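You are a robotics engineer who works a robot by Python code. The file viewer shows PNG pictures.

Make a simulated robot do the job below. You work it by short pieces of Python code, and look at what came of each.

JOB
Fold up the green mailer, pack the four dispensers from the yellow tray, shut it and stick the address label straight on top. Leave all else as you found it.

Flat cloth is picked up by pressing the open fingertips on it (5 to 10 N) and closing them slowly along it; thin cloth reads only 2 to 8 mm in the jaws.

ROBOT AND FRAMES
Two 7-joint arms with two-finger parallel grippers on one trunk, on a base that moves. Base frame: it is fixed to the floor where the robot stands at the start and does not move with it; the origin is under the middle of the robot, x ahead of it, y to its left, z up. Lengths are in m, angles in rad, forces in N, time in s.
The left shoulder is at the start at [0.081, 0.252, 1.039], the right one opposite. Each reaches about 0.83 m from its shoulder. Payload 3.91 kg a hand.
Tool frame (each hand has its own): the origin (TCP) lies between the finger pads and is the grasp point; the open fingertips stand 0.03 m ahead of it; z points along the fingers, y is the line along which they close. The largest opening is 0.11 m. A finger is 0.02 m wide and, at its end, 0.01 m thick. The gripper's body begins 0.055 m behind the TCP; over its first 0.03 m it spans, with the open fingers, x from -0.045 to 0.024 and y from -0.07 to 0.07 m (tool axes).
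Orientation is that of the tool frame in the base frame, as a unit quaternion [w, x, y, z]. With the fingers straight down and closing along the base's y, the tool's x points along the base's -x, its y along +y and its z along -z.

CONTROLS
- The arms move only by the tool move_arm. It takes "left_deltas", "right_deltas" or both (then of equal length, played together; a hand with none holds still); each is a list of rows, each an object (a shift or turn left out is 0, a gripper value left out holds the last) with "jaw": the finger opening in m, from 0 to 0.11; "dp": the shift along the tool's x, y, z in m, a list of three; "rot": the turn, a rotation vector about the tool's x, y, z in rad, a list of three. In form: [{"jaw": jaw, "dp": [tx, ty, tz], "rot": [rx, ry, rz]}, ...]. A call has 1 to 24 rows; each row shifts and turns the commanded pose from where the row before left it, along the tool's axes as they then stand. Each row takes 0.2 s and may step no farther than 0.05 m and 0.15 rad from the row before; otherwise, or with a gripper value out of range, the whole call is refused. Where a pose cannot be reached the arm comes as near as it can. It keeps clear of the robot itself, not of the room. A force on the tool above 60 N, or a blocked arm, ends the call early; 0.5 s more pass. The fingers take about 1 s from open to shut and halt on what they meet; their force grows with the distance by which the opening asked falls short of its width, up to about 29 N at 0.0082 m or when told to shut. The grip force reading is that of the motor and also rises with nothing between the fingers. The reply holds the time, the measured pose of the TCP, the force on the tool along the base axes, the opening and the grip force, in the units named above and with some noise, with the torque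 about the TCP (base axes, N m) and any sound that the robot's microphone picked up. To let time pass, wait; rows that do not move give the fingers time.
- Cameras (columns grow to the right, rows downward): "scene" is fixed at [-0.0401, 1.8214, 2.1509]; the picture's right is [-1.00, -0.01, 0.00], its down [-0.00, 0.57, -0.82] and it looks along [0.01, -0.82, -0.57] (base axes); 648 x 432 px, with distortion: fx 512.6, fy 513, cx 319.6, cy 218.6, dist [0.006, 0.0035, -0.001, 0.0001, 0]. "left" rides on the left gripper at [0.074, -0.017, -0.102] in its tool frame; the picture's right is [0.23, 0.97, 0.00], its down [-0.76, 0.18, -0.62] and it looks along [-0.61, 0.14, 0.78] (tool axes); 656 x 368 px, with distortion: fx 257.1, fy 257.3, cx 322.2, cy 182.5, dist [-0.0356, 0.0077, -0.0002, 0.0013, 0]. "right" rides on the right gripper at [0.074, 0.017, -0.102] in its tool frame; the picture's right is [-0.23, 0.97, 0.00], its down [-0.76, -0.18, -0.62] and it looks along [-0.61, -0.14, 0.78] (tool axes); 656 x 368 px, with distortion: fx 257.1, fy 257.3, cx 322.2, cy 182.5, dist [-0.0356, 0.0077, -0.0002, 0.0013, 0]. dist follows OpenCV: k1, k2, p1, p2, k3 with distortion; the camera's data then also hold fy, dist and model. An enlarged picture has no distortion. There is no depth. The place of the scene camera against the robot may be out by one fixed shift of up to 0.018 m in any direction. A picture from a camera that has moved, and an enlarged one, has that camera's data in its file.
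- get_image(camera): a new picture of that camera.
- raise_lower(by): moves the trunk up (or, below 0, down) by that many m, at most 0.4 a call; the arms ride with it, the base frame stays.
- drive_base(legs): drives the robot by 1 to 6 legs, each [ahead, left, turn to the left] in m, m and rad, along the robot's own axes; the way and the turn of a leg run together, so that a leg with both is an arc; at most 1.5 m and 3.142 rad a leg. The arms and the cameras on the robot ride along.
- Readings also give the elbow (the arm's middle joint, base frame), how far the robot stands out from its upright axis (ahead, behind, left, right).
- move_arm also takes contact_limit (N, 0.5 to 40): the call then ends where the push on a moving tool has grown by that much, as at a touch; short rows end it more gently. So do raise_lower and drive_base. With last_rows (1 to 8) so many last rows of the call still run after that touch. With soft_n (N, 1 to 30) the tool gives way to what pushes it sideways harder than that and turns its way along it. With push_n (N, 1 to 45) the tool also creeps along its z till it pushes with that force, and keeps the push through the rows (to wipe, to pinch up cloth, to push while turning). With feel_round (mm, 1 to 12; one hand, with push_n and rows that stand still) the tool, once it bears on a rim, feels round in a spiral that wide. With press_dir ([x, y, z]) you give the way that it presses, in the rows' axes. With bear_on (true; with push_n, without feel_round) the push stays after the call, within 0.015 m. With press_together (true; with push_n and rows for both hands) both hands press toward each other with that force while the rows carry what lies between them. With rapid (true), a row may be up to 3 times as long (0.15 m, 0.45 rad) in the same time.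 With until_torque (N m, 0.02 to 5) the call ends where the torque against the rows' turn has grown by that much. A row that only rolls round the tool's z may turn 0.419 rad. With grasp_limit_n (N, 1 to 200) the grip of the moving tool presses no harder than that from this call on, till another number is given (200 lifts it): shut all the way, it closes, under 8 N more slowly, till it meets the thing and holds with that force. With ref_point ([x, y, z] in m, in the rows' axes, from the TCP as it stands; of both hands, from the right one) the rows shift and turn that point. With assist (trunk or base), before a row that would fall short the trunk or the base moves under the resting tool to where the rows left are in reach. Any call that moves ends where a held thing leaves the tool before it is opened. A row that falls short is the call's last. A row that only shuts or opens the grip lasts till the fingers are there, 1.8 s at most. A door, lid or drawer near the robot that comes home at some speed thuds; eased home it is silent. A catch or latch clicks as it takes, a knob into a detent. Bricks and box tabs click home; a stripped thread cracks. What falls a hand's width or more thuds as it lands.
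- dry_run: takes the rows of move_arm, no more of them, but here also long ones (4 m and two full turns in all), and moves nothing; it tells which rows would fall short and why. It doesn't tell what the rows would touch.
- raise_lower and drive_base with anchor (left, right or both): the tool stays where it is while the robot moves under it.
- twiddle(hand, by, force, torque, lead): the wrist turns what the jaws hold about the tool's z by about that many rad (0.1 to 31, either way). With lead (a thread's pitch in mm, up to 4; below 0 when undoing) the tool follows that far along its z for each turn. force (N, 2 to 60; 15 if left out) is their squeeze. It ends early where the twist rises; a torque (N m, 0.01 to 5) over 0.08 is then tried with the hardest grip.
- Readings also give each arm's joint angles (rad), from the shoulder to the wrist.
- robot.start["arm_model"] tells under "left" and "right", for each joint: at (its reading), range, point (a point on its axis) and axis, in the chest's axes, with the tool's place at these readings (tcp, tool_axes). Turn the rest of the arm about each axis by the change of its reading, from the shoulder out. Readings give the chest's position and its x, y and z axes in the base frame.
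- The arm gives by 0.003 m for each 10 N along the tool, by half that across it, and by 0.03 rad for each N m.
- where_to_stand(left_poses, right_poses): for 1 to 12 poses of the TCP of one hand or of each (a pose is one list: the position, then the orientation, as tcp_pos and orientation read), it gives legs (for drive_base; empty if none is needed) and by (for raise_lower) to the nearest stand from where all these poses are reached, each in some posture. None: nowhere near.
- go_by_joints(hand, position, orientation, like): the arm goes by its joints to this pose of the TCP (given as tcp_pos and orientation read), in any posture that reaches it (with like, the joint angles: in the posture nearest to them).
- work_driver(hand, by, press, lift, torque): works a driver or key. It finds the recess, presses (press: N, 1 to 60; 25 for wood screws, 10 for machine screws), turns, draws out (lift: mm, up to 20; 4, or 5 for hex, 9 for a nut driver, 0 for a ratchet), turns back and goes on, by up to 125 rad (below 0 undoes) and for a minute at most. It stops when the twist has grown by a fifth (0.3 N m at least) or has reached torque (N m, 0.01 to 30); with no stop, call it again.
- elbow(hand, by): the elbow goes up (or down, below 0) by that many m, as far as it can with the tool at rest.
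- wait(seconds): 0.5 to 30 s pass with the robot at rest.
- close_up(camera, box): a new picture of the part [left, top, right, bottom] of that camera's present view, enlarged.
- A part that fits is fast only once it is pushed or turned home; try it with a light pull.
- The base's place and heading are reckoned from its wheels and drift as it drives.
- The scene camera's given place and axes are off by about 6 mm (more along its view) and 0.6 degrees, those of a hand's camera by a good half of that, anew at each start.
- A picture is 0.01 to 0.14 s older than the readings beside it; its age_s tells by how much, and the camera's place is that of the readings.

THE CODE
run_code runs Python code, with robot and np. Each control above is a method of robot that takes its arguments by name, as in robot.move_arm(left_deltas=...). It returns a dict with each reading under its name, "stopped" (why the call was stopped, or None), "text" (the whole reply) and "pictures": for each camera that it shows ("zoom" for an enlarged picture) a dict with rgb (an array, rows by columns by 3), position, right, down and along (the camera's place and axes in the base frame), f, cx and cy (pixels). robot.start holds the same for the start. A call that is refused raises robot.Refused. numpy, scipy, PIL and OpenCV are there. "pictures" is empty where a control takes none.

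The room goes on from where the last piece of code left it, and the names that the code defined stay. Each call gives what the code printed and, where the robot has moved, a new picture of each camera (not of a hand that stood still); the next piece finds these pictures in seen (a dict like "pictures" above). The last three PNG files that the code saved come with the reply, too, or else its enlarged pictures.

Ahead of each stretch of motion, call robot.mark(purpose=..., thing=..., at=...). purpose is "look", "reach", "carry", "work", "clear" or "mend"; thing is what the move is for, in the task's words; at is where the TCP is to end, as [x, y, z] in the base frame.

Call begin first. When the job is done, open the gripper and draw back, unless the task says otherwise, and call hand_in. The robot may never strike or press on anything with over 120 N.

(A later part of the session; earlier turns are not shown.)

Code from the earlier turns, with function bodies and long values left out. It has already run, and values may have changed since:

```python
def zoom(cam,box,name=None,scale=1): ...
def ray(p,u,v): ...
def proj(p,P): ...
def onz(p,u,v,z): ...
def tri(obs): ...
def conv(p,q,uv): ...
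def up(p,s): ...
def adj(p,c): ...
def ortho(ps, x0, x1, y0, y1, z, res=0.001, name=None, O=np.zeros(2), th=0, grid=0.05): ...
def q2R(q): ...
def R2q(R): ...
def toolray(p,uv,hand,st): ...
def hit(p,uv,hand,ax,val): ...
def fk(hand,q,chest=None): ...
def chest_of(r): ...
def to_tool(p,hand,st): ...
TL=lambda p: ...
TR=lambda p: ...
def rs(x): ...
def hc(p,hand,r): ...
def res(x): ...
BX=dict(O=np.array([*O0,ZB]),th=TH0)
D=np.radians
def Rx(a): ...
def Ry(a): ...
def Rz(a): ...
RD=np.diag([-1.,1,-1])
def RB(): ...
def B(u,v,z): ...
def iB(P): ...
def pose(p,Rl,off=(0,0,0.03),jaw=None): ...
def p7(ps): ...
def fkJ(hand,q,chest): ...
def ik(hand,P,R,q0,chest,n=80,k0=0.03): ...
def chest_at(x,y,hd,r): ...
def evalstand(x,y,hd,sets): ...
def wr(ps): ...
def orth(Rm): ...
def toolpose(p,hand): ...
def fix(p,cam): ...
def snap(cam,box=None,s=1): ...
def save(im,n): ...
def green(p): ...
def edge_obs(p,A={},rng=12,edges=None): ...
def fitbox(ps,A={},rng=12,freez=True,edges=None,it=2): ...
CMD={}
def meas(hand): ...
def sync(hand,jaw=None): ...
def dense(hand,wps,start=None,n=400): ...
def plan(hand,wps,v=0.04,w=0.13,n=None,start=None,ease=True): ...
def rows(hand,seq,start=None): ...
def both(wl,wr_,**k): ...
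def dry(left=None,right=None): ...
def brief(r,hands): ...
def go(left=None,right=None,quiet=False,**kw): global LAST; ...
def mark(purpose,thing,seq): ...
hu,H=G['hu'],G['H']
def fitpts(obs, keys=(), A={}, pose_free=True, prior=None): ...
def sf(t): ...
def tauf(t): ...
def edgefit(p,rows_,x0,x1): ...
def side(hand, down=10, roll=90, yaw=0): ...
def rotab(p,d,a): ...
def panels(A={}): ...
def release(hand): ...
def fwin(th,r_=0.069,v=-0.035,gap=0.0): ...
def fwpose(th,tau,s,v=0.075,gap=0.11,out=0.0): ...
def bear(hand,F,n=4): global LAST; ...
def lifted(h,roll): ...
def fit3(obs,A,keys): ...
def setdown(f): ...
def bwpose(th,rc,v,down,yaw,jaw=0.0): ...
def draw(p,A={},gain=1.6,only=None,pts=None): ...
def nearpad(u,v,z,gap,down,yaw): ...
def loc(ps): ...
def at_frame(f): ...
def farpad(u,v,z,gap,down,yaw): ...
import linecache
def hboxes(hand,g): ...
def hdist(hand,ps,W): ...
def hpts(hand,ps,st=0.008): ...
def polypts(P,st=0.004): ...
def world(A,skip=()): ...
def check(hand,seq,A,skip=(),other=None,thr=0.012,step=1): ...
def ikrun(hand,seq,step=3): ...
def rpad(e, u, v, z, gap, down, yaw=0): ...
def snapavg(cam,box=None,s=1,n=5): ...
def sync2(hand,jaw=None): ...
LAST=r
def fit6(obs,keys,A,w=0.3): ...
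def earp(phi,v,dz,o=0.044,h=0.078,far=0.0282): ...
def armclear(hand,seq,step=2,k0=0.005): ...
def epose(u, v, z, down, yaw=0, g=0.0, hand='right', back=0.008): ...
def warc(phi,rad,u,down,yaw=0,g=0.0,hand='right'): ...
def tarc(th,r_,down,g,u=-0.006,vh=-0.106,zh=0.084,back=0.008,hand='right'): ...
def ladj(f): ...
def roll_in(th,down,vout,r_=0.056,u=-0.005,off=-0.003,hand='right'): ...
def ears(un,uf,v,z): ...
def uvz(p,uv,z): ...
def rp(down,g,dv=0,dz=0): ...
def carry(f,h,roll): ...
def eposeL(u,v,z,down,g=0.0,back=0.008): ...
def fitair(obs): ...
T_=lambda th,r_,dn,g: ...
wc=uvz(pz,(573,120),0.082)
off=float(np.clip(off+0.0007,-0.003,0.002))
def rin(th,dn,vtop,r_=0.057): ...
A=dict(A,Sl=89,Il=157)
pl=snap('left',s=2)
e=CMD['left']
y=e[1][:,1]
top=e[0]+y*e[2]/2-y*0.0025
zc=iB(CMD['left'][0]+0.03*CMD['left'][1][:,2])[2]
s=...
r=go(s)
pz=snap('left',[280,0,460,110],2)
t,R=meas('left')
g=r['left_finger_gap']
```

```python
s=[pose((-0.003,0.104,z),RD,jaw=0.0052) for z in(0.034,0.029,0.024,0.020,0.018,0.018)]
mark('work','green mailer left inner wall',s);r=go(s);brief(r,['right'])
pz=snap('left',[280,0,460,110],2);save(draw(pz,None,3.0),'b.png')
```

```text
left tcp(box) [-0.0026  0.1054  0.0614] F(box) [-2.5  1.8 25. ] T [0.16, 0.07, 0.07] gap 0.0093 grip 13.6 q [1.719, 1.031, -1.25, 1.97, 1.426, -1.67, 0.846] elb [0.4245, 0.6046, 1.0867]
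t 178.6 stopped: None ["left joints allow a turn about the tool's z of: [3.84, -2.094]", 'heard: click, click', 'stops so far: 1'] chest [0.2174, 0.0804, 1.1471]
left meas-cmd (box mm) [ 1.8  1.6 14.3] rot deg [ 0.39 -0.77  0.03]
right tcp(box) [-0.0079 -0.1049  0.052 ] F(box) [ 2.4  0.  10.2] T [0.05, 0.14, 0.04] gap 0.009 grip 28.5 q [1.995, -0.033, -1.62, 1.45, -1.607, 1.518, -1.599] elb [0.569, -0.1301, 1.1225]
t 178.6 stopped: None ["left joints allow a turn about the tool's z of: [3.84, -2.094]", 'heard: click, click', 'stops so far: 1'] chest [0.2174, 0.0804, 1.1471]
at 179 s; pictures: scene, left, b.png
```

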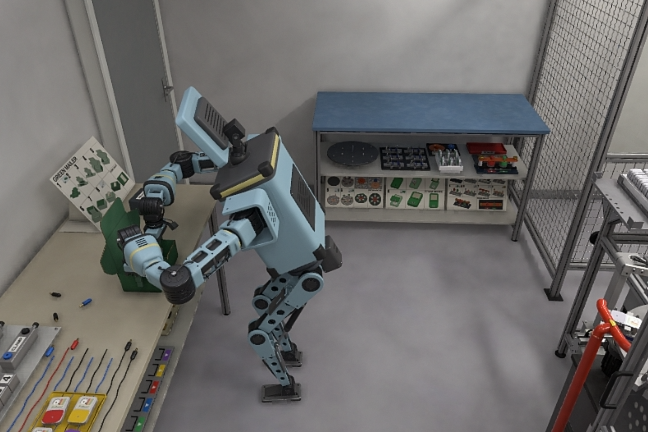

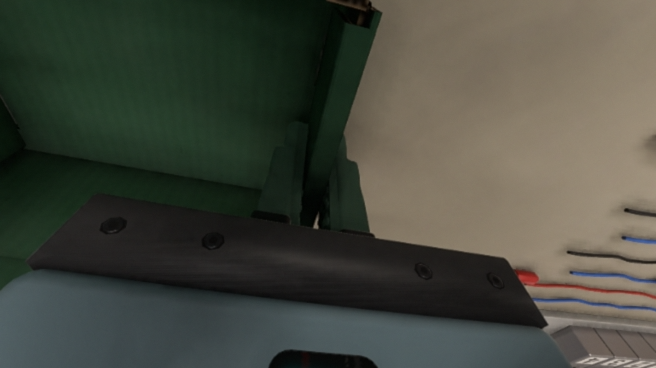

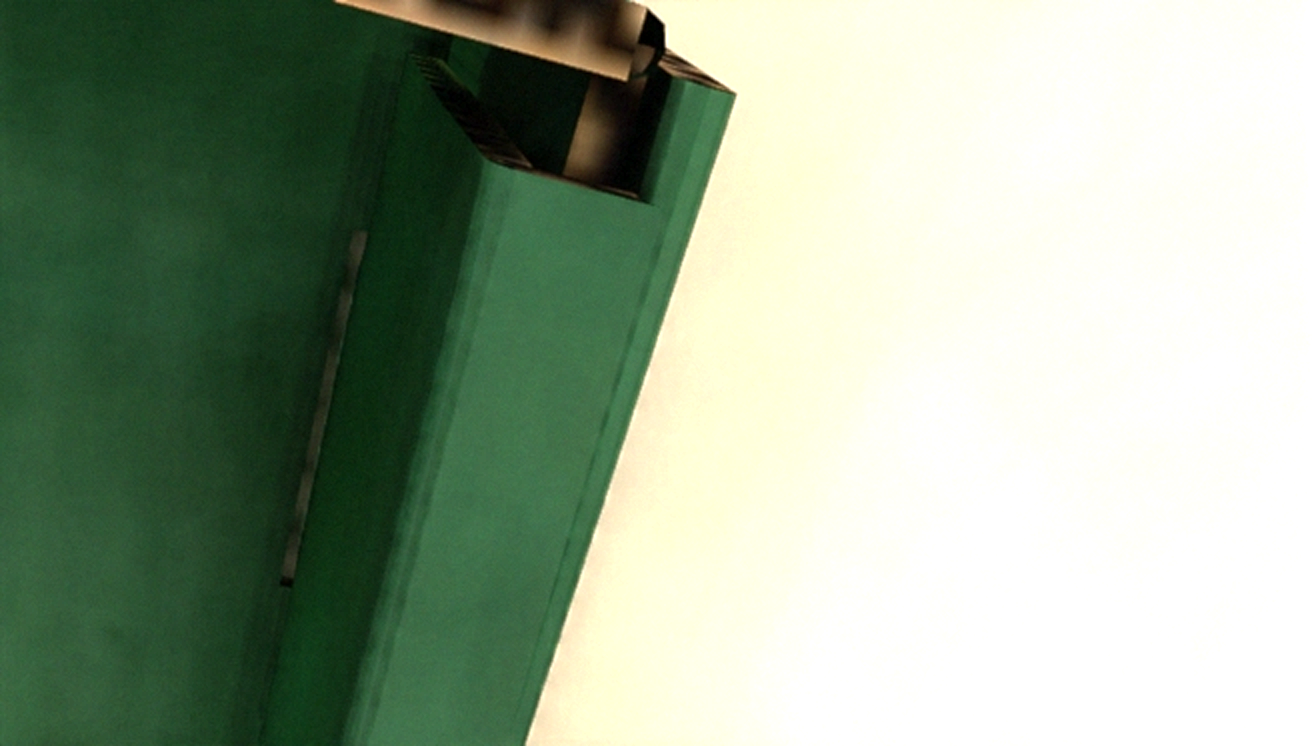

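```python
pt=snap('scene',[25,380,125,432],2);save(draw(pt,None,1.2),'a.png')
ps=snap('scene',[30,200,220,400]);save(draw(ps,None),'b.png')
oldB=dict(BX);BX['O']=np.array([0.705,0.34,0.863])
ch=chest_at(0.172,0.40,0,LAST)
def iktest(hand,poses,q=None,ch=ch):
    q=q if q is not None else LAST[hand+'_joint angles']
    for n,ps_ in poses:
        q,e,p_,m=ik(hand,ps_[0],ps_[1],q,ch,n=60,k0=0.01)
        print(hand,n,q.round(2),'err %.3f'%e,'marg %.2f'%m.min(),'elb',p_[3].round(2),'wr',p_[5].round(2))
    return q
RLu0=Rz(-90)@RD
iktest('left',[('yellow',(np.array([0.665,0.89,0.896]),RLu0)),('red',(np.array([0.74,0.89,0.896]),RLu0)),('blue',(np.array([0.75,0.99,0.896]),RLu0)),('purple',(np.array([0.66,1.0,0.896]),RLu0)),('boxL',pose((0,0.04,0.004),RD)),('boxR',pose((0,-0.04,0.004),RD))])
def lidT(psi,back=85):
    # frame of the lid: origin on its hinge, columns s (along the lid), v, d (inner normal); psi: elevation of the lid, 0 = shut
    o=np.array([hu+H*np.cos(D(back)),0,-0.00125+H*np.sin(D(back))]);s_=np.array([-np.cos(D(psi)),0,np.sin(D(psi))]);d_=np.array([-np.sin(D(psi)),0,-np.cos(D(psi))])
    return o,s_,np.array([0,1.,0]),d_
def flap(hand,psi,al,s_=0.075,d=0.05,jaw=0.0,back=85):
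    sg=1 if hand=='left' else -1;o,es,ev,ed=lidT(psi,back);f=sg*ev*np.cos(D(al))+ed*np.sin(D(al))
    p=o+sg*0.097*ev+es*s_+f*d;z=-es;x=f
    return pose(p,np.array([x,np.cross(z,x),z]).T,jaw=jaw)
for h in('left','right'):iktest(h,[((psi,al),flap(h,psi,al)) for psi,al in((95,92),(95,45),(95,0),(95,45),(95,92),(70,92),(44,92))])
BX.update(oldB)
```

```text
left yellow [ 1.71  1.25 -1.31  1.57  1.47 -1.52 -1.26] err 0.000 marg 0.48 elb [0.36 0.96 1.1 ] wr [0.67 0.89 1.09]
left red [ 1.8   1.01 -1.35  1.21  1.45 -1.54 -1.39] err 0.000 marg 0.46 elb [0.43 0.92 1.1 ] wr [0.74 0.89 1.09]
left blue [ 1.84  0.93 -1.35  0.74  1.45 -1.53 -1.77] err 0.000 marg 0.48 elb [0.46 0.9  1.1 ] wr [0.75 0.99 1.09]
left purple [ 1.74  1.28 -1.33  1.26  1.51 -1.5  -1.6 ] err 0.000 marg 0.51 elb [0.35 0.96 1.11] wr [0.66 1.   1.09]
left boxL [ 1.87  0.1  -1.49  1.3   1.4  -1.59  1.13] err 0.000 marg 0.42 elb [0.57 0.65 1.09] wr [0.71 0.38 1.09]
left boxR [ 1.91 -0.15 -1.55  1.03  1.45 -1.54  1.12] err 0.000 marg 0.26 elb [0.56 0.57 1.1 ] wr [0.7  0.3  1.09]
left (95, 92) [ 2.18  0.12 -1.48  1.06  1.71 -1.79  0.94] err 0.000 marg 0.21 elb [0.57 0.66 1.19] wr [0.77 0.43 1.24]
left (95, 45) [ 2.21  0.18 -1.56  1.04  1.76 -1.76  0.03] err 0.000 marg 0.25 elb [0.56 0.68 1.2 ] wr [0.78 0.47 1.24]
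left (95, 0) [ 2.21  0.09 -1.57  0.78  1.73 -1.77 -0.93] err 0.000 marg 0.23 elb [0.56 0.65 1.19] wr [0.82 0.48 1.24]
left (95, 45) [ 2.24  0.18 -1.6   1.04  1.8  -1.74  0.03] err 0.000 marg 0.27 elb [0.56 0.68 1.2 ] wr [0.78 0.47 1.24]
left (95, 92) [ 2.25  0.12 -1.62  1.06  1.84 -1.71  0.93] err 0.000 marg 0.29 elb [0.56 0.66 1.21] wr [0.77 0.43 1.24]
left (70, 92) [ 2.25  0.34 -1.64  1.72  1.43 -1.46  1.37] err 0.000 marg 0.55 elb [0.55 0.73 1.21] wr [0.64 0.44 1.2 ]
left (44, 92) [ 2.13  0.39 -1.74  2.1   0.77 -1.51  1.77] err 0.000 marg 0.41 elb [0.55 0.75 1.16] wr [0.54 0.45 1.11]
right (95, 92) [ 2.26  0.46 -1.62  1.35 -1.31  1.72 -2.15] err 0.000 marg 0.29 elb [0.54 0.02 1.21] wr [0.75 0.24 1.24]
right (95, 45) [ 2.18  0.52 -1.5   1.31 -1.42  1.8  -3.  ] err 0.014 marg 0.00 elb [0.54 0.01 1.19] wr [0.77 0.2  1.24]
right (95, 0) [ 2.11  0.45 -1.37  1.11 -1.56  1.88 -3.  ] err 0.292 marg 0.00 elb [0.55 0.03 1.17] wr [0.8  0.19 1.24]
right (95, 45) [ 2.17  0.52 -1.47  1.31 -1.43  1.82 -3.  ] err 0.014 marg 0.00 elb [0.54 0.01 1.18] wr [0.77 0.2  1.24]
right (95, 92) [ 2.27  0.46 -1.62  1.35 -1.31  1.72 -2.15] err 0.000 marg 0.29 elb [0.54 0.02 1.21] wr [0.75 0.24 1.24]
right (70, 92) [ 2.27  0.66 -1.66  1.93 -1.71  1.48 -1.77] err 0.000 marg 0.53 elb [ 0.51 -0.03  1.2 ] wr [0.63 0.25 1.2 ]
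right (44, 92) [ 2.17  0.71 -1.81  2.3  -2.39  1.5  -1.36] err 0.000 marg 0.21 elb [ 0.51 -0.05  1.17] wr [0.53 0.25 1.11]
at 179 s; pictures: a.png, b.png
```

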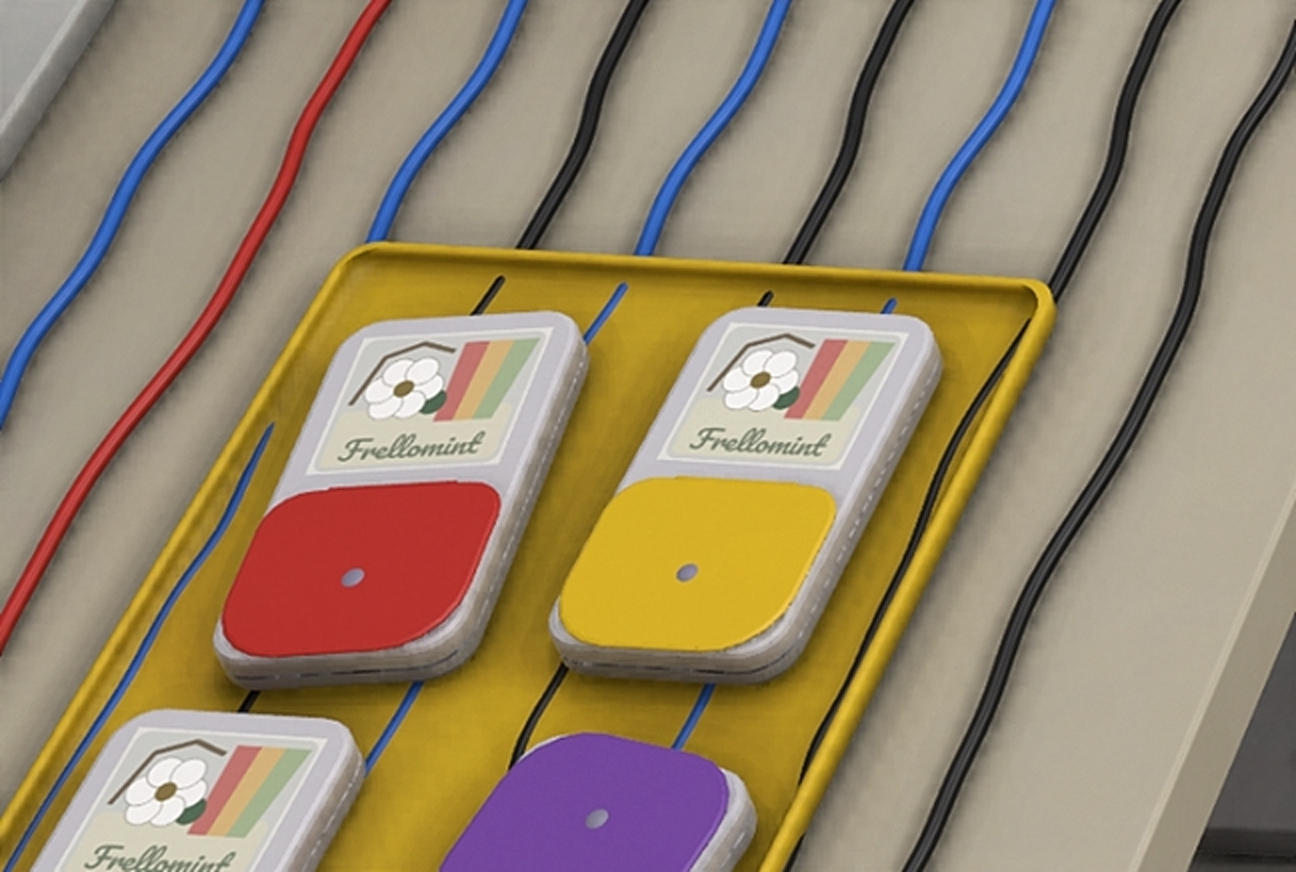

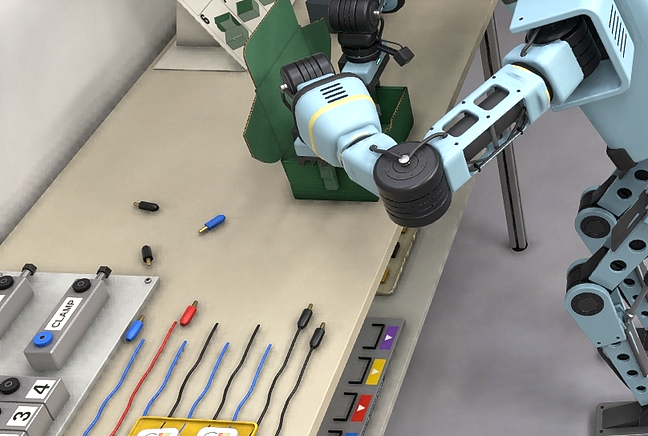

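```python
for n,uv in(('blue a',(225,216)),('blue b',(199,234)),('black',(147,207))):print(n,onz(ps,*uv,0.866).round(3))
for n,c4 in(('red',[(352,325),(577,310),(470,655),(215,655)]),('yellow',[(720,305),(935,315),(790,665),(548,645)])):print(n,[onz(pt,*uv,0.878).round(3)[:2].tolist() for uv in c4])
oldB=dict(BX);BX['O']=np.array([0.70,0.315,0.863]);BX['th']=D(-22)
print([B(*x).round(3) for x in((0.073,0.108,0),(0.073,-0.108,0),(-0.073,0.108,0),(-0.073,-0.108,0))])
ch=chest_at(0.172,0.375,0,LAST)
def flap(hand,psi,al,s_=0.083,d=0.054,jaw=0.0,back=85,ah=None):
    sg=1 if hand=='left' else -1;o,es,ev,ed=lidT(psi,back);F_=lambda a:sg*ev*np.cos(D(a))+ed*np.sin(D(a))
    p=o+sg*0.097*ev+es*s_+F_(al)*d;z=-es;x=F_(al if ah is None else ah)
    return pose(p,np.array([x,np.cross(z,x),z]).T,jaw=jaw)
iktest('left',[('blue',(np.array([0.75,0.99,0.896]),RLu0)),('boxL',pose((0,0.04,0.004),RD)),('boxR',pose((0,-0.04,0.004),RD))],ch=ch)
iktest('left',[((psi,al),flap('left',psi,al)) for psi,al in((95,92),(95,45),(95,0),(95,45),(95,92),(70,92),(42,92))],ch=ch)
q=iktest('right',[((psi,al),flap('right',psi,al,ah=max(al,32))) for psi,al in((95,92),(95,45),(95,0),(95,45),(95,92),(70,92),(42,92))],ch=ch)
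def tuck(hand,psi,tau,r_=0.03,v=0.065,jaw=0.0,back=85,flip=1,ah=None):
    sg=1 if hand=='left' else -1;o,es,ev,ed=lidT(psi,back);F_=lambda a:es*np.cos(D(a))+ed*np.sin(D(a))
    p=o+es*0.1395+F_(tau)*r_+sg*v*ev;z=-sg*ev;x=flip*F_(tau if ah is None else ah)
    return pose(p,np.array([x,np.cross(z,x),z]).T,jaw=jaw)
for fl in(1,-1):iktest('right',[((psi,ta),tuck('right',psi,ta,flip=fl)) for psi,ta in((42,0),(42,55),(42,110),(20,105))],q=q,ch=ch)
BX.update(oldB)
```

```text
blue a [0.815 0.431 0.866]
blue b [0.842 0.474 0.866]
black [0.956 0.408 0.866]
red [[0.766, 0.864], [0.716, 0.86], [0.703, 0.949], [0.759, 0.949]]
yellow [[0.684, 0.859], [0.634, 0.862], [0.633, 0.951], [0.687, 0.946]]
[array([0.808, 0.388, 0.863]), array([0.727, 0.188, 0.863]), array([0.673, 0.442, 0.863]), array([0.592, 0.242, 0.863])]
left blue [ 1.85  0.87 -1.3   0.54  1.4  -1.53 -1.91] err 0.000 marg 0.47 elb [0.47 0.86 1.1 ] wr [0.75 0.99 1.09]
left boxL [ 1.86  0.08 -1.47  1.25  1.38 -1.6   0.77] err 0.000 marg 0.41 elb [0.56 0.62 1.08] wr [0.71 0.35 1.09]
left boxR [ 1.91 -0.11 -1.55  1.14  1.44 -1.55  0.87] err 0.000 marg 0.29 elb [0.56 0.56 1.1 ] wr [0.68 0.28 1.09]
left (95, 92) [ 2.2  -0.01 -1.47  0.84  1.67 -1.83  0.52] err 0.000 marg 0.18 elb [0.56 0.59 1.19] wr [0.78 0.38 1.25]
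left (95, 45) [ 2.21 -0.02 -1.53  0.66  1.68 -1.81 -0.46] err 0.000 marg 0.19 elb [0.56 0.59 1.2 ] wr [0.81 0.42 1.25]
left (95, 0) [ 2.2  -0.13 -1.52  0.4   1.62 -1.81 -1.41] err 0.025 marg 0.20 elb [0.56 0.55 1.19] wr [0.83 0.42 1.25]
left (95, 45) [ 2.22 -0.02 -1.54  0.66  1.69 -1.81 -0.47] err 0.000 marg 0.20 elb [0.56 0.59 1.2 ] wr [0.81 0.42 1.25]
left (95, 92) [ 2.24 -0.01 -1.58  0.84  1.77 -1.78  0.51] err 0.000 marg 0.23 elb [0.56 0.59 1.21] wr [0.78 0.38 1.25]
left (70, 92) [ 2.19  0.37 -1.56  1.66  1.45 -1.41  0.96] err 0.000 marg 0.60 elb [0.55 0.72 1.19] wr [0.67 0.43 1.21]
left (42, 92) [ 1.97  0.56 -1.6   2.12  0.69 -1.26  1.35] err 0.000 marg 0.40 elb [0.53 0.78 1.12] wr [0.57 0.47 1.11]
right (95, 92) [ 2.28  0.57 -1.59  1.56 -1.28  1.7  -1.71] err 0.000 marg 0.31 elb [ 0.52 -0.03  1.21] wr [0.71 0.21 1.25]
right (95, 45) [ 2.27  0.67 -1.58  1.59 -1.3   1.73 -2.6 ] err 0.000 marg 0.28 elb [ 0.51 -0.06  1.2 ] wr [0.71 0.16 1.25]
right (95, 0) [ 2.25  0.67 -1.57  1.46 -1.34  1.75 -2.96] err 0.000 marg 0.05 elb [ 0.51 -0.06  1.2 ] wr [0.74 0.14 1.25]
right (95, 45) [ 2.28  0.67 -1.59  1.59 -1.29  1.72 -2.6 ] err 0.000 marg 0.29 elb [ 0.51 -0.06  1.2 ] wr [0.71 0.16 1.25]
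right (95, 92) [ 2.33  0.57 -1.66  1.56 -1.24  1.66 -1.73] err 0.000 marg 0.35 elb [ 0.52 -0.03  1.22] wr [0.71 0.21 1.25]
right (70, 92) [ 2.36  0.6  -1.72  2.03 -1.65  1.57 -1.31] err 0.000 marg 0.44 elb [ 0.51 -0.04  1.23] wr [0.59 0.26 1.21]
right (42, 92) [ 2.38  0.4  -2.01  2.31 -2.17  1.7  -0.79] err 0.000 marg 0.20 elb [0.54 0.02 1.23] wr [0.5  0.3  1.11]
right (42, 0) [ 2.12  1.2  -1.95  2.26 -2.16 -0.28 -0.43] err 0.000 marg 0.26 elb [ 0.38 -0.18  1.14] wr [0.55 0.07 1.06]
right (42, 55) [ 1.88  1.2  -1.78  2.25 -2.25 -0.25 -1.4 ] err 0.000 marg 0.26 elb [ 0.38 -0.18  1.11] wr [0.54 0.07 1.03]
right (42, 110) [ 1.79  1.18 -1.72  2.17 -2.42 -0.29 -2.22] err 0.000 marg 0.35 elb [ 0.38 -0.17  1.1 ] wr [0.56 0.06 1.01]
right (20, 105) [ 1.5   1.15 -1.55  2.15 -2.48 -0.29 -2.61] err 0.000 marg 0.36 elb [ 0.37 -0.17  1.06] wr [0.54 0.07 0.96]
right (42, 0) [ 1.68  1.22 -1.45  2.26 -2.84 -0.17 -2.95] err 0.000 marg 0.03 elb [ 0.37 -0.18  1.09] wr [0.55 0.07 1.06]
right (42, 55) [ 1.33  1.17 -1.14  2.22 -2.86 -0.22 -3.  ] err 0.317 marg 0.00 elb [ 0.36 -0.17  1.05] wr [0.55 0.07 1.03]
right (42, 110) [ 1.23  0.93 -0.79  1.63 -2.86 -1.18 -3.  ] err 0.725 marg 0.00 elb [ 0.4  -0.13  1.  ] wr [ 0.68 -0.01  1.02]
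right (20, 105) [ 1.2   0.54 -0.33  0.99 -2.86 -2.01 -3.  ] err 0.884 marg 0.00 elb [ 0.45 -0.04  0.94] wr [ 0.76 -0.07  0.94]
at 179 s; pictures: none, as the robot has not moved
```

```python
oldB=dict(BX)
for O_,th_ in(((0.675,0.345),-22),((0.685,0.345),-24)):
    BX['O']=np.array([O_[0],O_[1]-0.293,0.863]);BX['th']=D(th_)
    L_=[(95,92),(95,60),(95,30),(95,0),(95,30),(95,60),(95,92),(80,92),(65,92),(52,92),(42,92)]
    up=lambda ps_:(ps_[0]+[0,0,0.1],ps_[1],0.05)
    sl=[up(CMD['left'])]+[flap('left',p_,a_,ah=max(a_,15)) for p_,a_ in L_];sr=[up(CMD['right'])]+[flap('right',p_,a_,ah=max(a_,32)) for p_,a_ in L_]
    dry(sl,sr)
BX.update(oldB)
```

```text
DRY every row is in reach
DRY every row is in reach
at 179 s; pictures: scene
```

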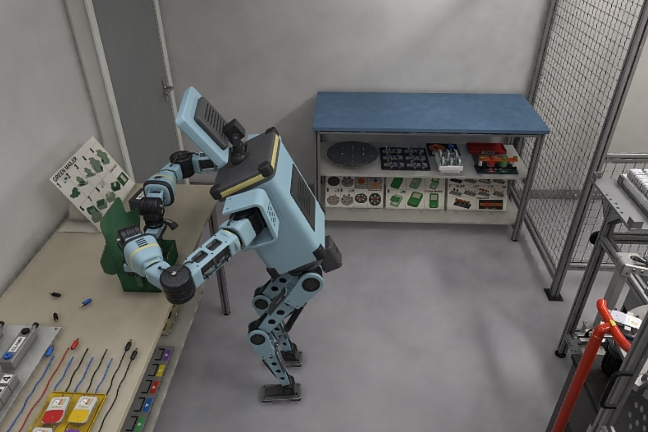

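```python
cl=CMD['left'];cr=CMD['right']
cl=(cl[0]+RB()@[0.0014,0.0019,0.0024],cl[1],cl[2]);CMD['left']=cl
B0=dict(O=BX['O'].copy(),th=BX['th']);B1=dict(O=np.array([0.678,0.342,0.863]),th=D(-24))
def locp(ps_,dz):return (iB(ps_[0])+[0,0,dz],RB().T@ps_[1])
Ll=locp(cl,0.0115);Lr=locp(cr,0.005);print(Ll[0],Lr[0])
def atf(L,f,h,j):
    O=B0['O']+f*(B1['O']-B0['O']);R=Rz(np.degrees(B0['th']+f*(B1['th']-B0['th'])));return (O+R@L[0]+[0,0,h],R@L[1],j)
fh=[(0,0.001),(0.06,0.004),(0.24,0.005),(0.5,0.005),(0.76,0.005),(0.94,0.003),(1,0.0),(1,-0.0005)]
sl=[atf(Ll,f,h,0.0052) for f,h in fh];sr=[atf(Lr,f,h,0.0052) for f,h in fh]
dry(sl,sr);mark('carry','green mailer',sl);r=go(sl,sr);BX.update(B1)
cl=CMD['left'];cr=CMD['right']
sl=[(cl[0],cl[1],0.025),(cl[0]+[0,0,0.008],cl[1],0.032)];sr=[(cr[0],cr[1],0.025),(cr[0]+[0,0,0.008],cr[1],0.032)]
wl=[pose((-0.008,0.105,0.08),RD,jaw=0.035),pose((-0.04,0.135,0.125),Rz(-12)@RD,jaw=0.05),(np.array([0.66,0.6115,1.0]),Rz(-90)@RD,0.08)]
wr_=[pose((-0.008,-0.105,0.08),RD,jaw=0.035),pose((-0.02,-0.14,0.135),Rz(4)@RD,jaw=0.035),pose((0.0,-0.235,0.2),Rz(25)@RD,jaw=0.03)]
a_=plan('left',wl,start=sl[-1],v=0.04,w=0.14);sl+=a_;sr+=plan('right',wr_,start=sr[-1],n=len(a_))
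A=dict(A,Sl=90,Il=180,Sr=90,Ir=180,EFl=90,EBl=90,EFr=90,EBr=90,F=84,B=84)
check('left',sl[3:],A,other=sr[3:],step=2);check('right',sr[3:],A,other=sl[3:],step=2);dry(sl,sr)
```

```text
[-0.0016  0.1059  0.0619] [-0.0057 -0.1053  0.052 ]
DRY every row is in reach
left tcp(box) [0.0733 0.1658 0.062 ] F(box) [-0.2  0.8  4. ] T [-0.06, -0.01, 0.06] gap 0.0093 grip 13.5 q [1.794, 0.953, -1.278, 1.58, 1.431, -1.658, 0.178] elb [0.4482, 0.5879, 1.0916]
right tcp(box) [-0.0021 -0.03    0.0524] F(box) [-0.6 -2.   4.6] T [-0.04, 0.05, 0.04] gap 0.0092 grip 15.5 q [1.993, -0.283, -1.609, 1.114, -1.606, 1.529, -1.332] elb [0.5484, -0.0504, 1.1198]
t 180.5 stopped: None ["left joints allow a turn about the tool's z of: [3.142, -2.793]", "right joints allow a turn about the tool's z of: [4.363, -1.571]", 'stops so far: 1'] chest [0.2189, 0.0809, 1.1442]
left meas-cmd (box mm) [ 0.6 -2.5  1. ] rot deg [-0.22 -0.17 -0.28]
right meas-cmd (box mm) [ 1.4 -2.5  1. ] rot deg [ 0.06 -0.18  0.01]
0 tip [-0.014  0.108  0.095] g 0.038 ztab 97 []
2 tip [-0.048  0.144  0.125] g 0.053 ztab 127 []
4 tip [-0.079  0.177  0.124] g 0.066 ztab 127 []
6 tip [-0.105  0.207  0.12 ] g 0.075 ztab 123 []
8 tip [-0.123  0.233  0.111] g 0.080 ztab 113 []
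9 tip [-0.126  0.239  0.107] g 0.080 ztab 109 []
0 tip [-0.007 -0.105  0.066] g 0.035 ztab 69 []
2 tip [-0.015 -0.119  0.111] g 0.035 ztab 113 []
4 tip [-0.02  -0.151  0.147] g 0.035 ztab 149 []
6 tip [-0.015 -0.189  0.177] g 0.033 ztab 180 []
8 tip [-0.003 -0.226  0.197] g 0.031 ztab 199 []
9 tip [-0.    -0.235  0.2  ] g 0.030 ztab 202 []
DRY right hand would fall short: row 4 (row 4: the arm would meet the robot's body; short by 0.025 m and 0.0 rad; another posture of the arm reaches the last pose; with assist the robot looks for a place from which the rows are in reach)
at 181 s; pictures: scene, right, left
```

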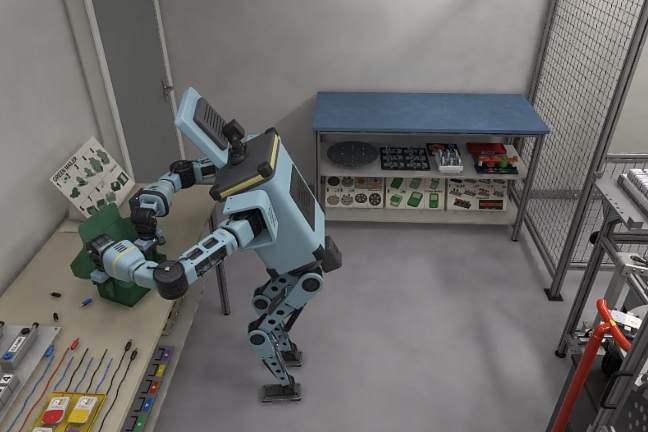

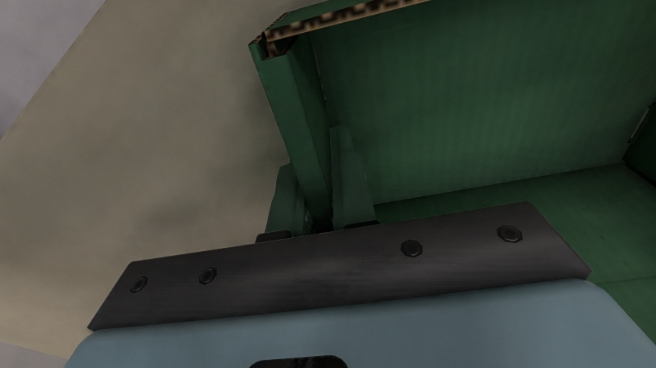

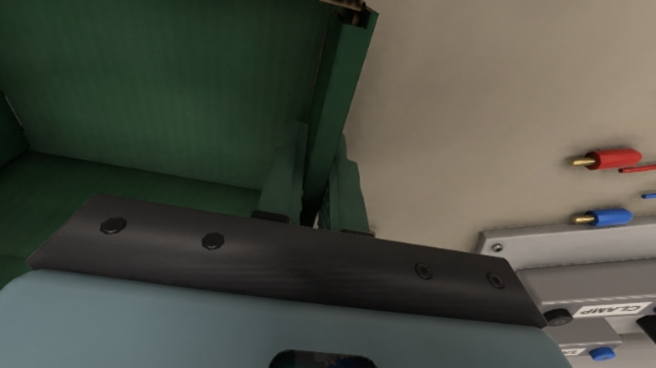

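```python
sr=[(cr[0],cr[1],0.028),(cr[0]+[0,0,0.008]+RB()@[0,-0.003,0],cr[1],0.042)]
wr_=[pose((-0.006,-0.11,0.075),side('right',80,0),jaw=0.042),pose((-0.012,-0.145,0.13),side('right',78,0,4),jaw=0.038),pose((0.0,-0.235,0.2),Rz(25)@RD,jaw=0.03)]
sr+=plan('right',wr_,start=sr[-1],n=len(sl)-2)
check('right',sr[1:7],A,other=sl[1:7],step=1);r=dry(sl,sr)
if 'every row' in r['text']:
    mark('clear','green mailer',sl);r=go(sl,sr)
    ps=snap('scene',[70,190,190,320],2);pr=snap('right',s=2)
    save(draw(ps,A),'a.png');save(draw(pr,A),'b.png')
```

```text
0 tip [-0.006 -0.108  0.03 ] g 0.042 ztab 32 []
1 tip [-0.006 -0.107  0.038] g 0.042 ztab 39 []
2 tip [-0.006 -0.107  0.057] g 0.042 ztab 56 []
3 tip [-0.006 -0.112  0.083] g 0.042 ztab 80 ['Ir/tip+1 10']
4 tip [-0.009 -0.126  0.106] g 0.040 ztab 103 []
5 tip [-0.012 -0.142  0.127] g 0.038 ztab 123 []
DRY every row is in reach
left tcp(box) [-0.1262  0.2386  0.1356] F(box) [ 0.2 -0.2 -0.3] T [0.01, 0.01, -0.02] gap 0.0802 grip 0.1 q [1.874, 1.281, -1.206, 1.501, 1.506, -1.775, -1.368] elb [0.3607, 0.6409, 1.129]
right tcp(box) [-0.0019 -0.2349  0.2294] F(box) [-0.5  0.9 -0.4] T [-0.01, 0.01, 0.02] gap 0.0304 grip 0.1 q [2.278, 0.096, -1.393, 1.649, -1.316, 1.747, -1.555] elb [0.5613, -0.1756, 1.2216]
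t 184.9 stopped: None ["left joints allow a turn about the tool's z of: [1.571, -4.363]", "right joints allow a turn about the tool's z of: [4.887, -1.396]", 'stops so far: 1'] chest [0.2182, 0.0816, 1.1463]
left meas-cmd (box mm) [ 1.7  0.7 -2.1] rot deg [ 0.16  0.04 -0.19]
right meas-cmd (box mm) [-0.3 -0.5  0.2] rot deg [ 0.04 -0.14 -0.32]
Traceback (most recent call last):
  File "code126", line 7, in <module>
    ps=snap('scene',[70,190,190,320],2);pr=snap('right',s=2)
  File "code16", line 18, in snap
    im=cv2.resize(p['rgb'],None,fx=s,fy=s,interpolation=cv2.INTER_CUBIC);p=up(p,s);p['rgb']=im
                                                                           ~~^^^^^
TypeError: <lambda>() takes 1 positional argument but 2 were given
at 185 s; pictures: scene, right, left, 559_zoom.png
```

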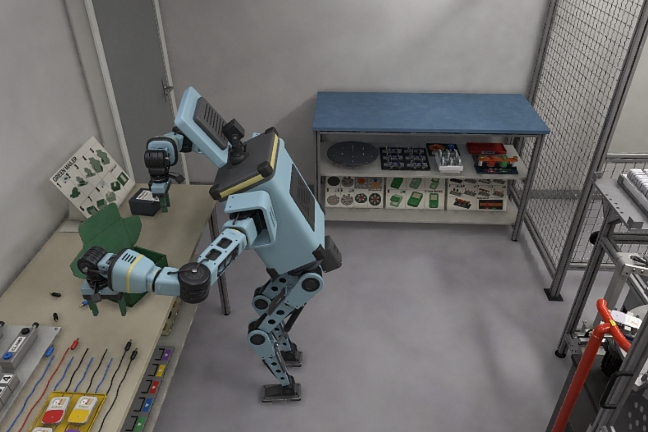

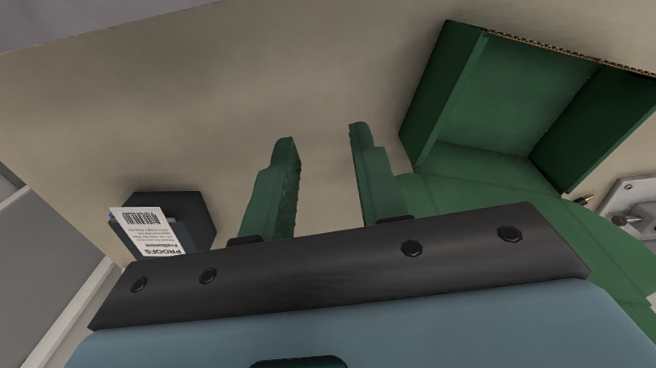

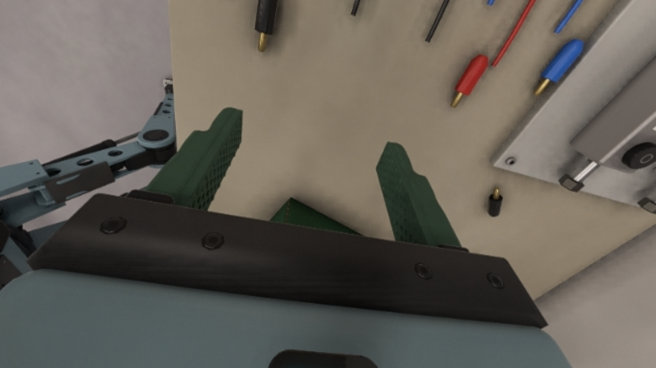

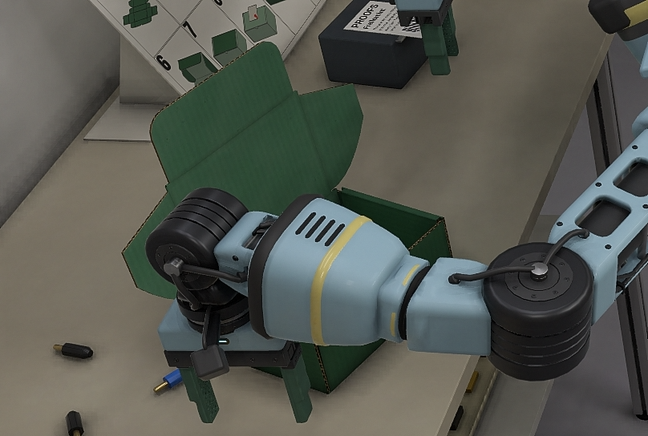

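```python
import re
for k in sorted([k for k in linecache.cache if k.startswith('code')],key=lambda x:int(x[4:])):
    t=''.join(linecache.cache[k][2]);m=re.search(r'^def up\(.*?(?=^\S)',t+'\nX',re.S|re.M)
    if m:src=m.group(0)
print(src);exec(src)
pr0=snap('right',s=2);prz=snap('right',[380,0,656,220],2);plab=snap('right',[90,175,230,275],2);pslab=snap('scene',[120,180,180,220],2)
save(draw(prz,A,2.0),'a.png');save(draw(plab,None,1.3),'b.png');save(draw(pslab,None,1.2),'c.png')
```

```text
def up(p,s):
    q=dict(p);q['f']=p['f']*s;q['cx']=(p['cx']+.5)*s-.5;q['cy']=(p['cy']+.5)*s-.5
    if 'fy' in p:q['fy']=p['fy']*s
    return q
at 185 s; pictures: a.png, b.png, c.png
```

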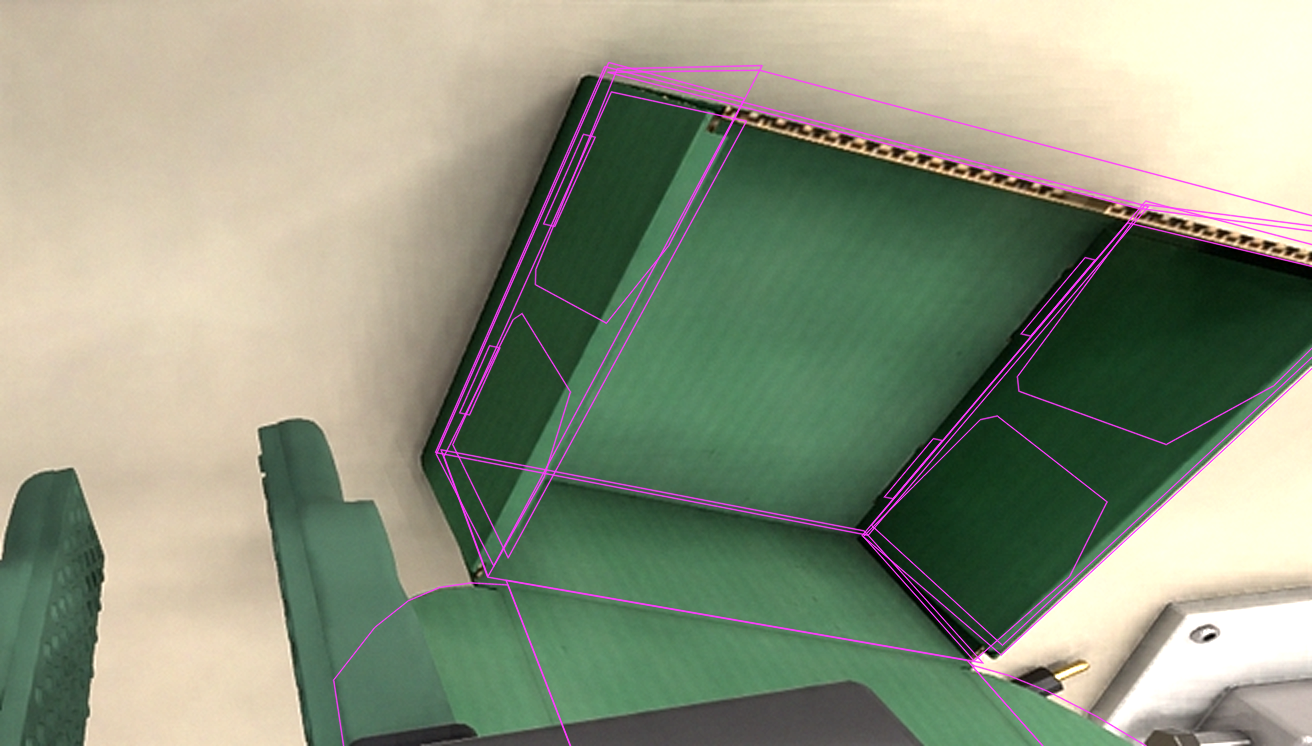

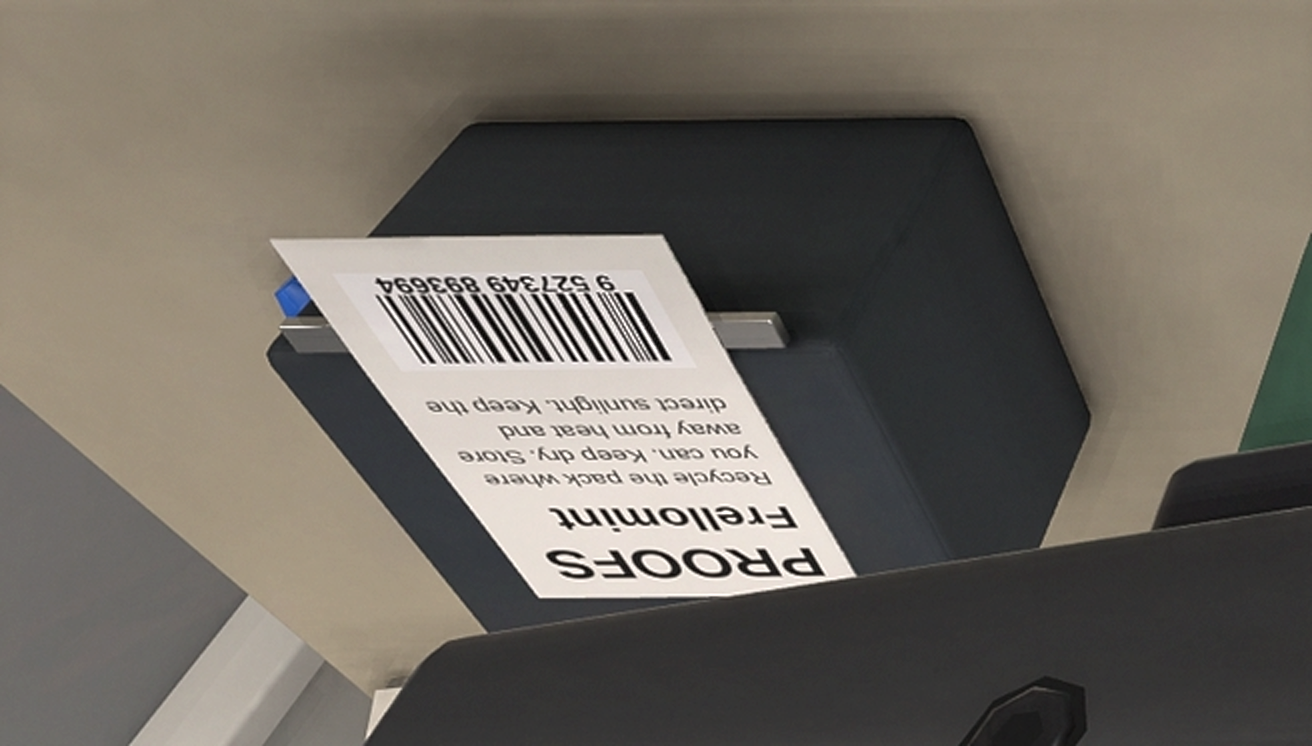

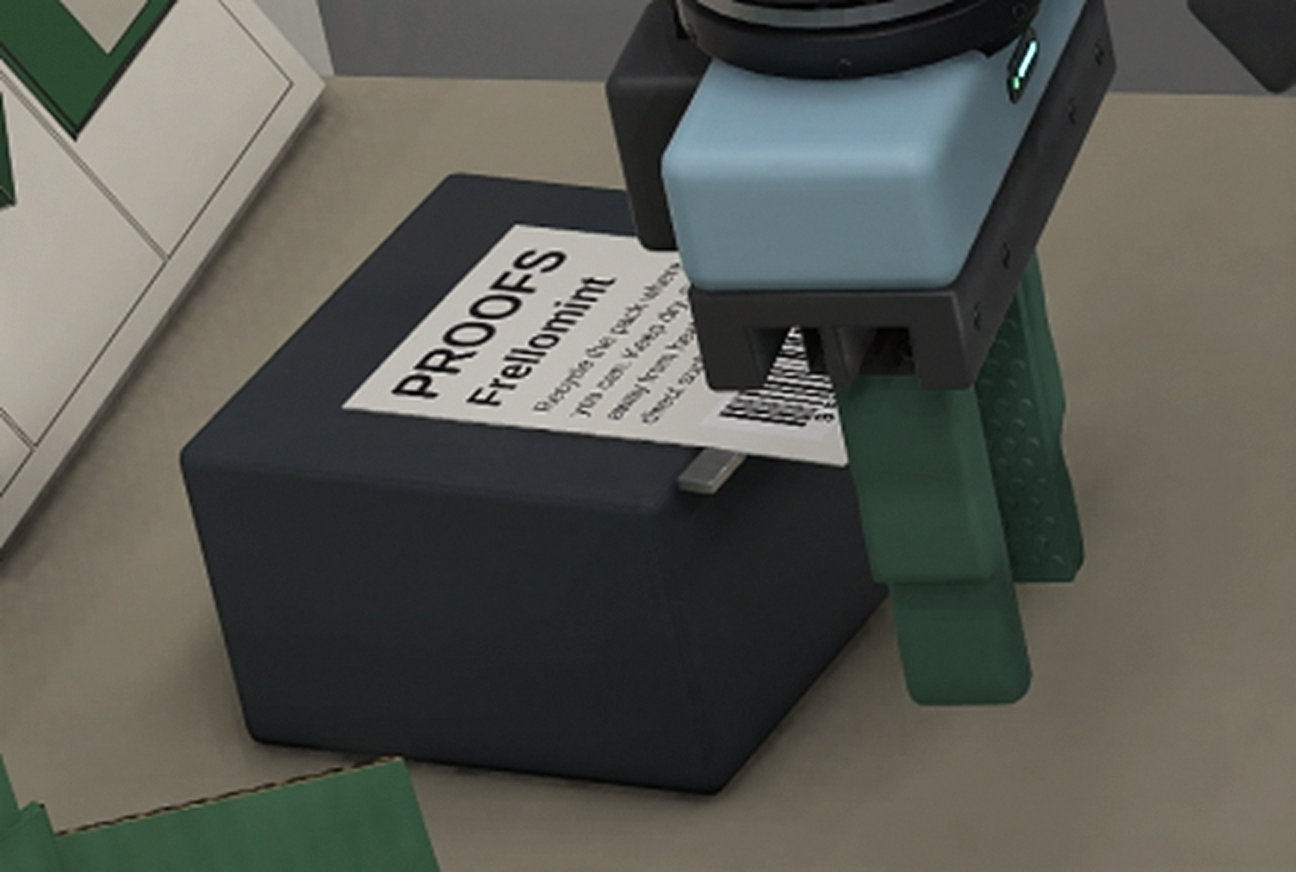

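```python
X1,res=tri([(plab,539,597),(pslab,517,225)]);X2,res2=tri([(plab,664,235),(pslab,843,464)]);print(X1,res,X2,res2)
zl=(X1[2]+X2[2])/2
print([onz(plab,*uv,zl).round(4) for uv in((271,239),(664,235),(539,597))],[onz(pslab,*uv,zl).round(4) for uv in((517,225),(343,408),(843,464))])
robot.mark(purpose='reach',thing='yellow dispenser',at=[0.66,0.9045,1.0])
r=robot.drive_base(legs=[[0,0.293,0]],anchor='right');LAST=r;print(r['text'])
sync2('left',0.08);sync2('right',0.03)
pl=snap('left',s=2);pr1=snap('right',s=2);prz=snap('right',[380,0,656,220],2)
save(draw(pl,None,1.3),'a.png');save(draw(prz,A,2.0),'b.png')
```

```text
[ 0.8015 -0.2379  0.9323] [np.float64(0.001522123593098709), np.float64(0.0015221235930988417)] [ 0.7062 -0.1422  0.9298] [np.float64(0.0006141573642858986), np.float64(0.0006141573642864397)]
[array([ 0.6903, -0.2174,  0.931 ]), array([ 0.706 , -0.1414,  0.931 ]), array([ 0.8047, -0.2424,  0.931 ])] [array([ 0.8011, -0.2371,  0.931 ]), array([ 0.8163, -0.1621,  0.931 ]), array([ 0.7048, -0.1393,  0.931 ])]
time_s: 191.4
left_tcp_pos: [0.6688, 0.9008, 0.9982]
left_orientation: [-0.001, 0.712, 0.702, 0.0]
left_wrist_force: [-0.3, -0.3, -0.5]
left_ft_torque: [0.04, -0.01, -0.05]
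left_finger_gap: 0.0802
left_gripper_force: 0.1
left_joint angles: [1.876, 1.281, -1.204, 1.503, 1.508, -1.778, -1.367]
left_elbow: [0.3681, 0.9355, 1.1309]
right_tcp_pos: [0.5808, 0.1233, 1.0946]
right_orientation: [0.001, 0.0, 1.0, 0.0]
right_wrist_force: [-0.6, 0.1, 0.3]
right_ft_torque: [0.02, 0.01, 0.01]
right_finger_gap: 0.0304
right_gripper_force: 0.0
right_joint angles: [2.208, 0.949, -1.29, 2.089, -1.269, 1.878, -1.953]
right_elbow: [0.4428, -0.136, 1.1805]
trunk travel left (down, up): [-0.4, 0.114]
robot x, y, heading: [0.1742, 0.3754, -0.01]
stands out: [0.543, 0.291, 0.63, 0.577]
chest position: [0.2217, 0.3736, 1.145]
chest axes: [[0.8927, -0.0098, -0.4506], [0.0112, 0.9999, 0.0003], [0.4506, -0.0053, 0.8927]]
stops so far: 1
at 191 s; pictures: scene, right, left, a.png, b.png
```

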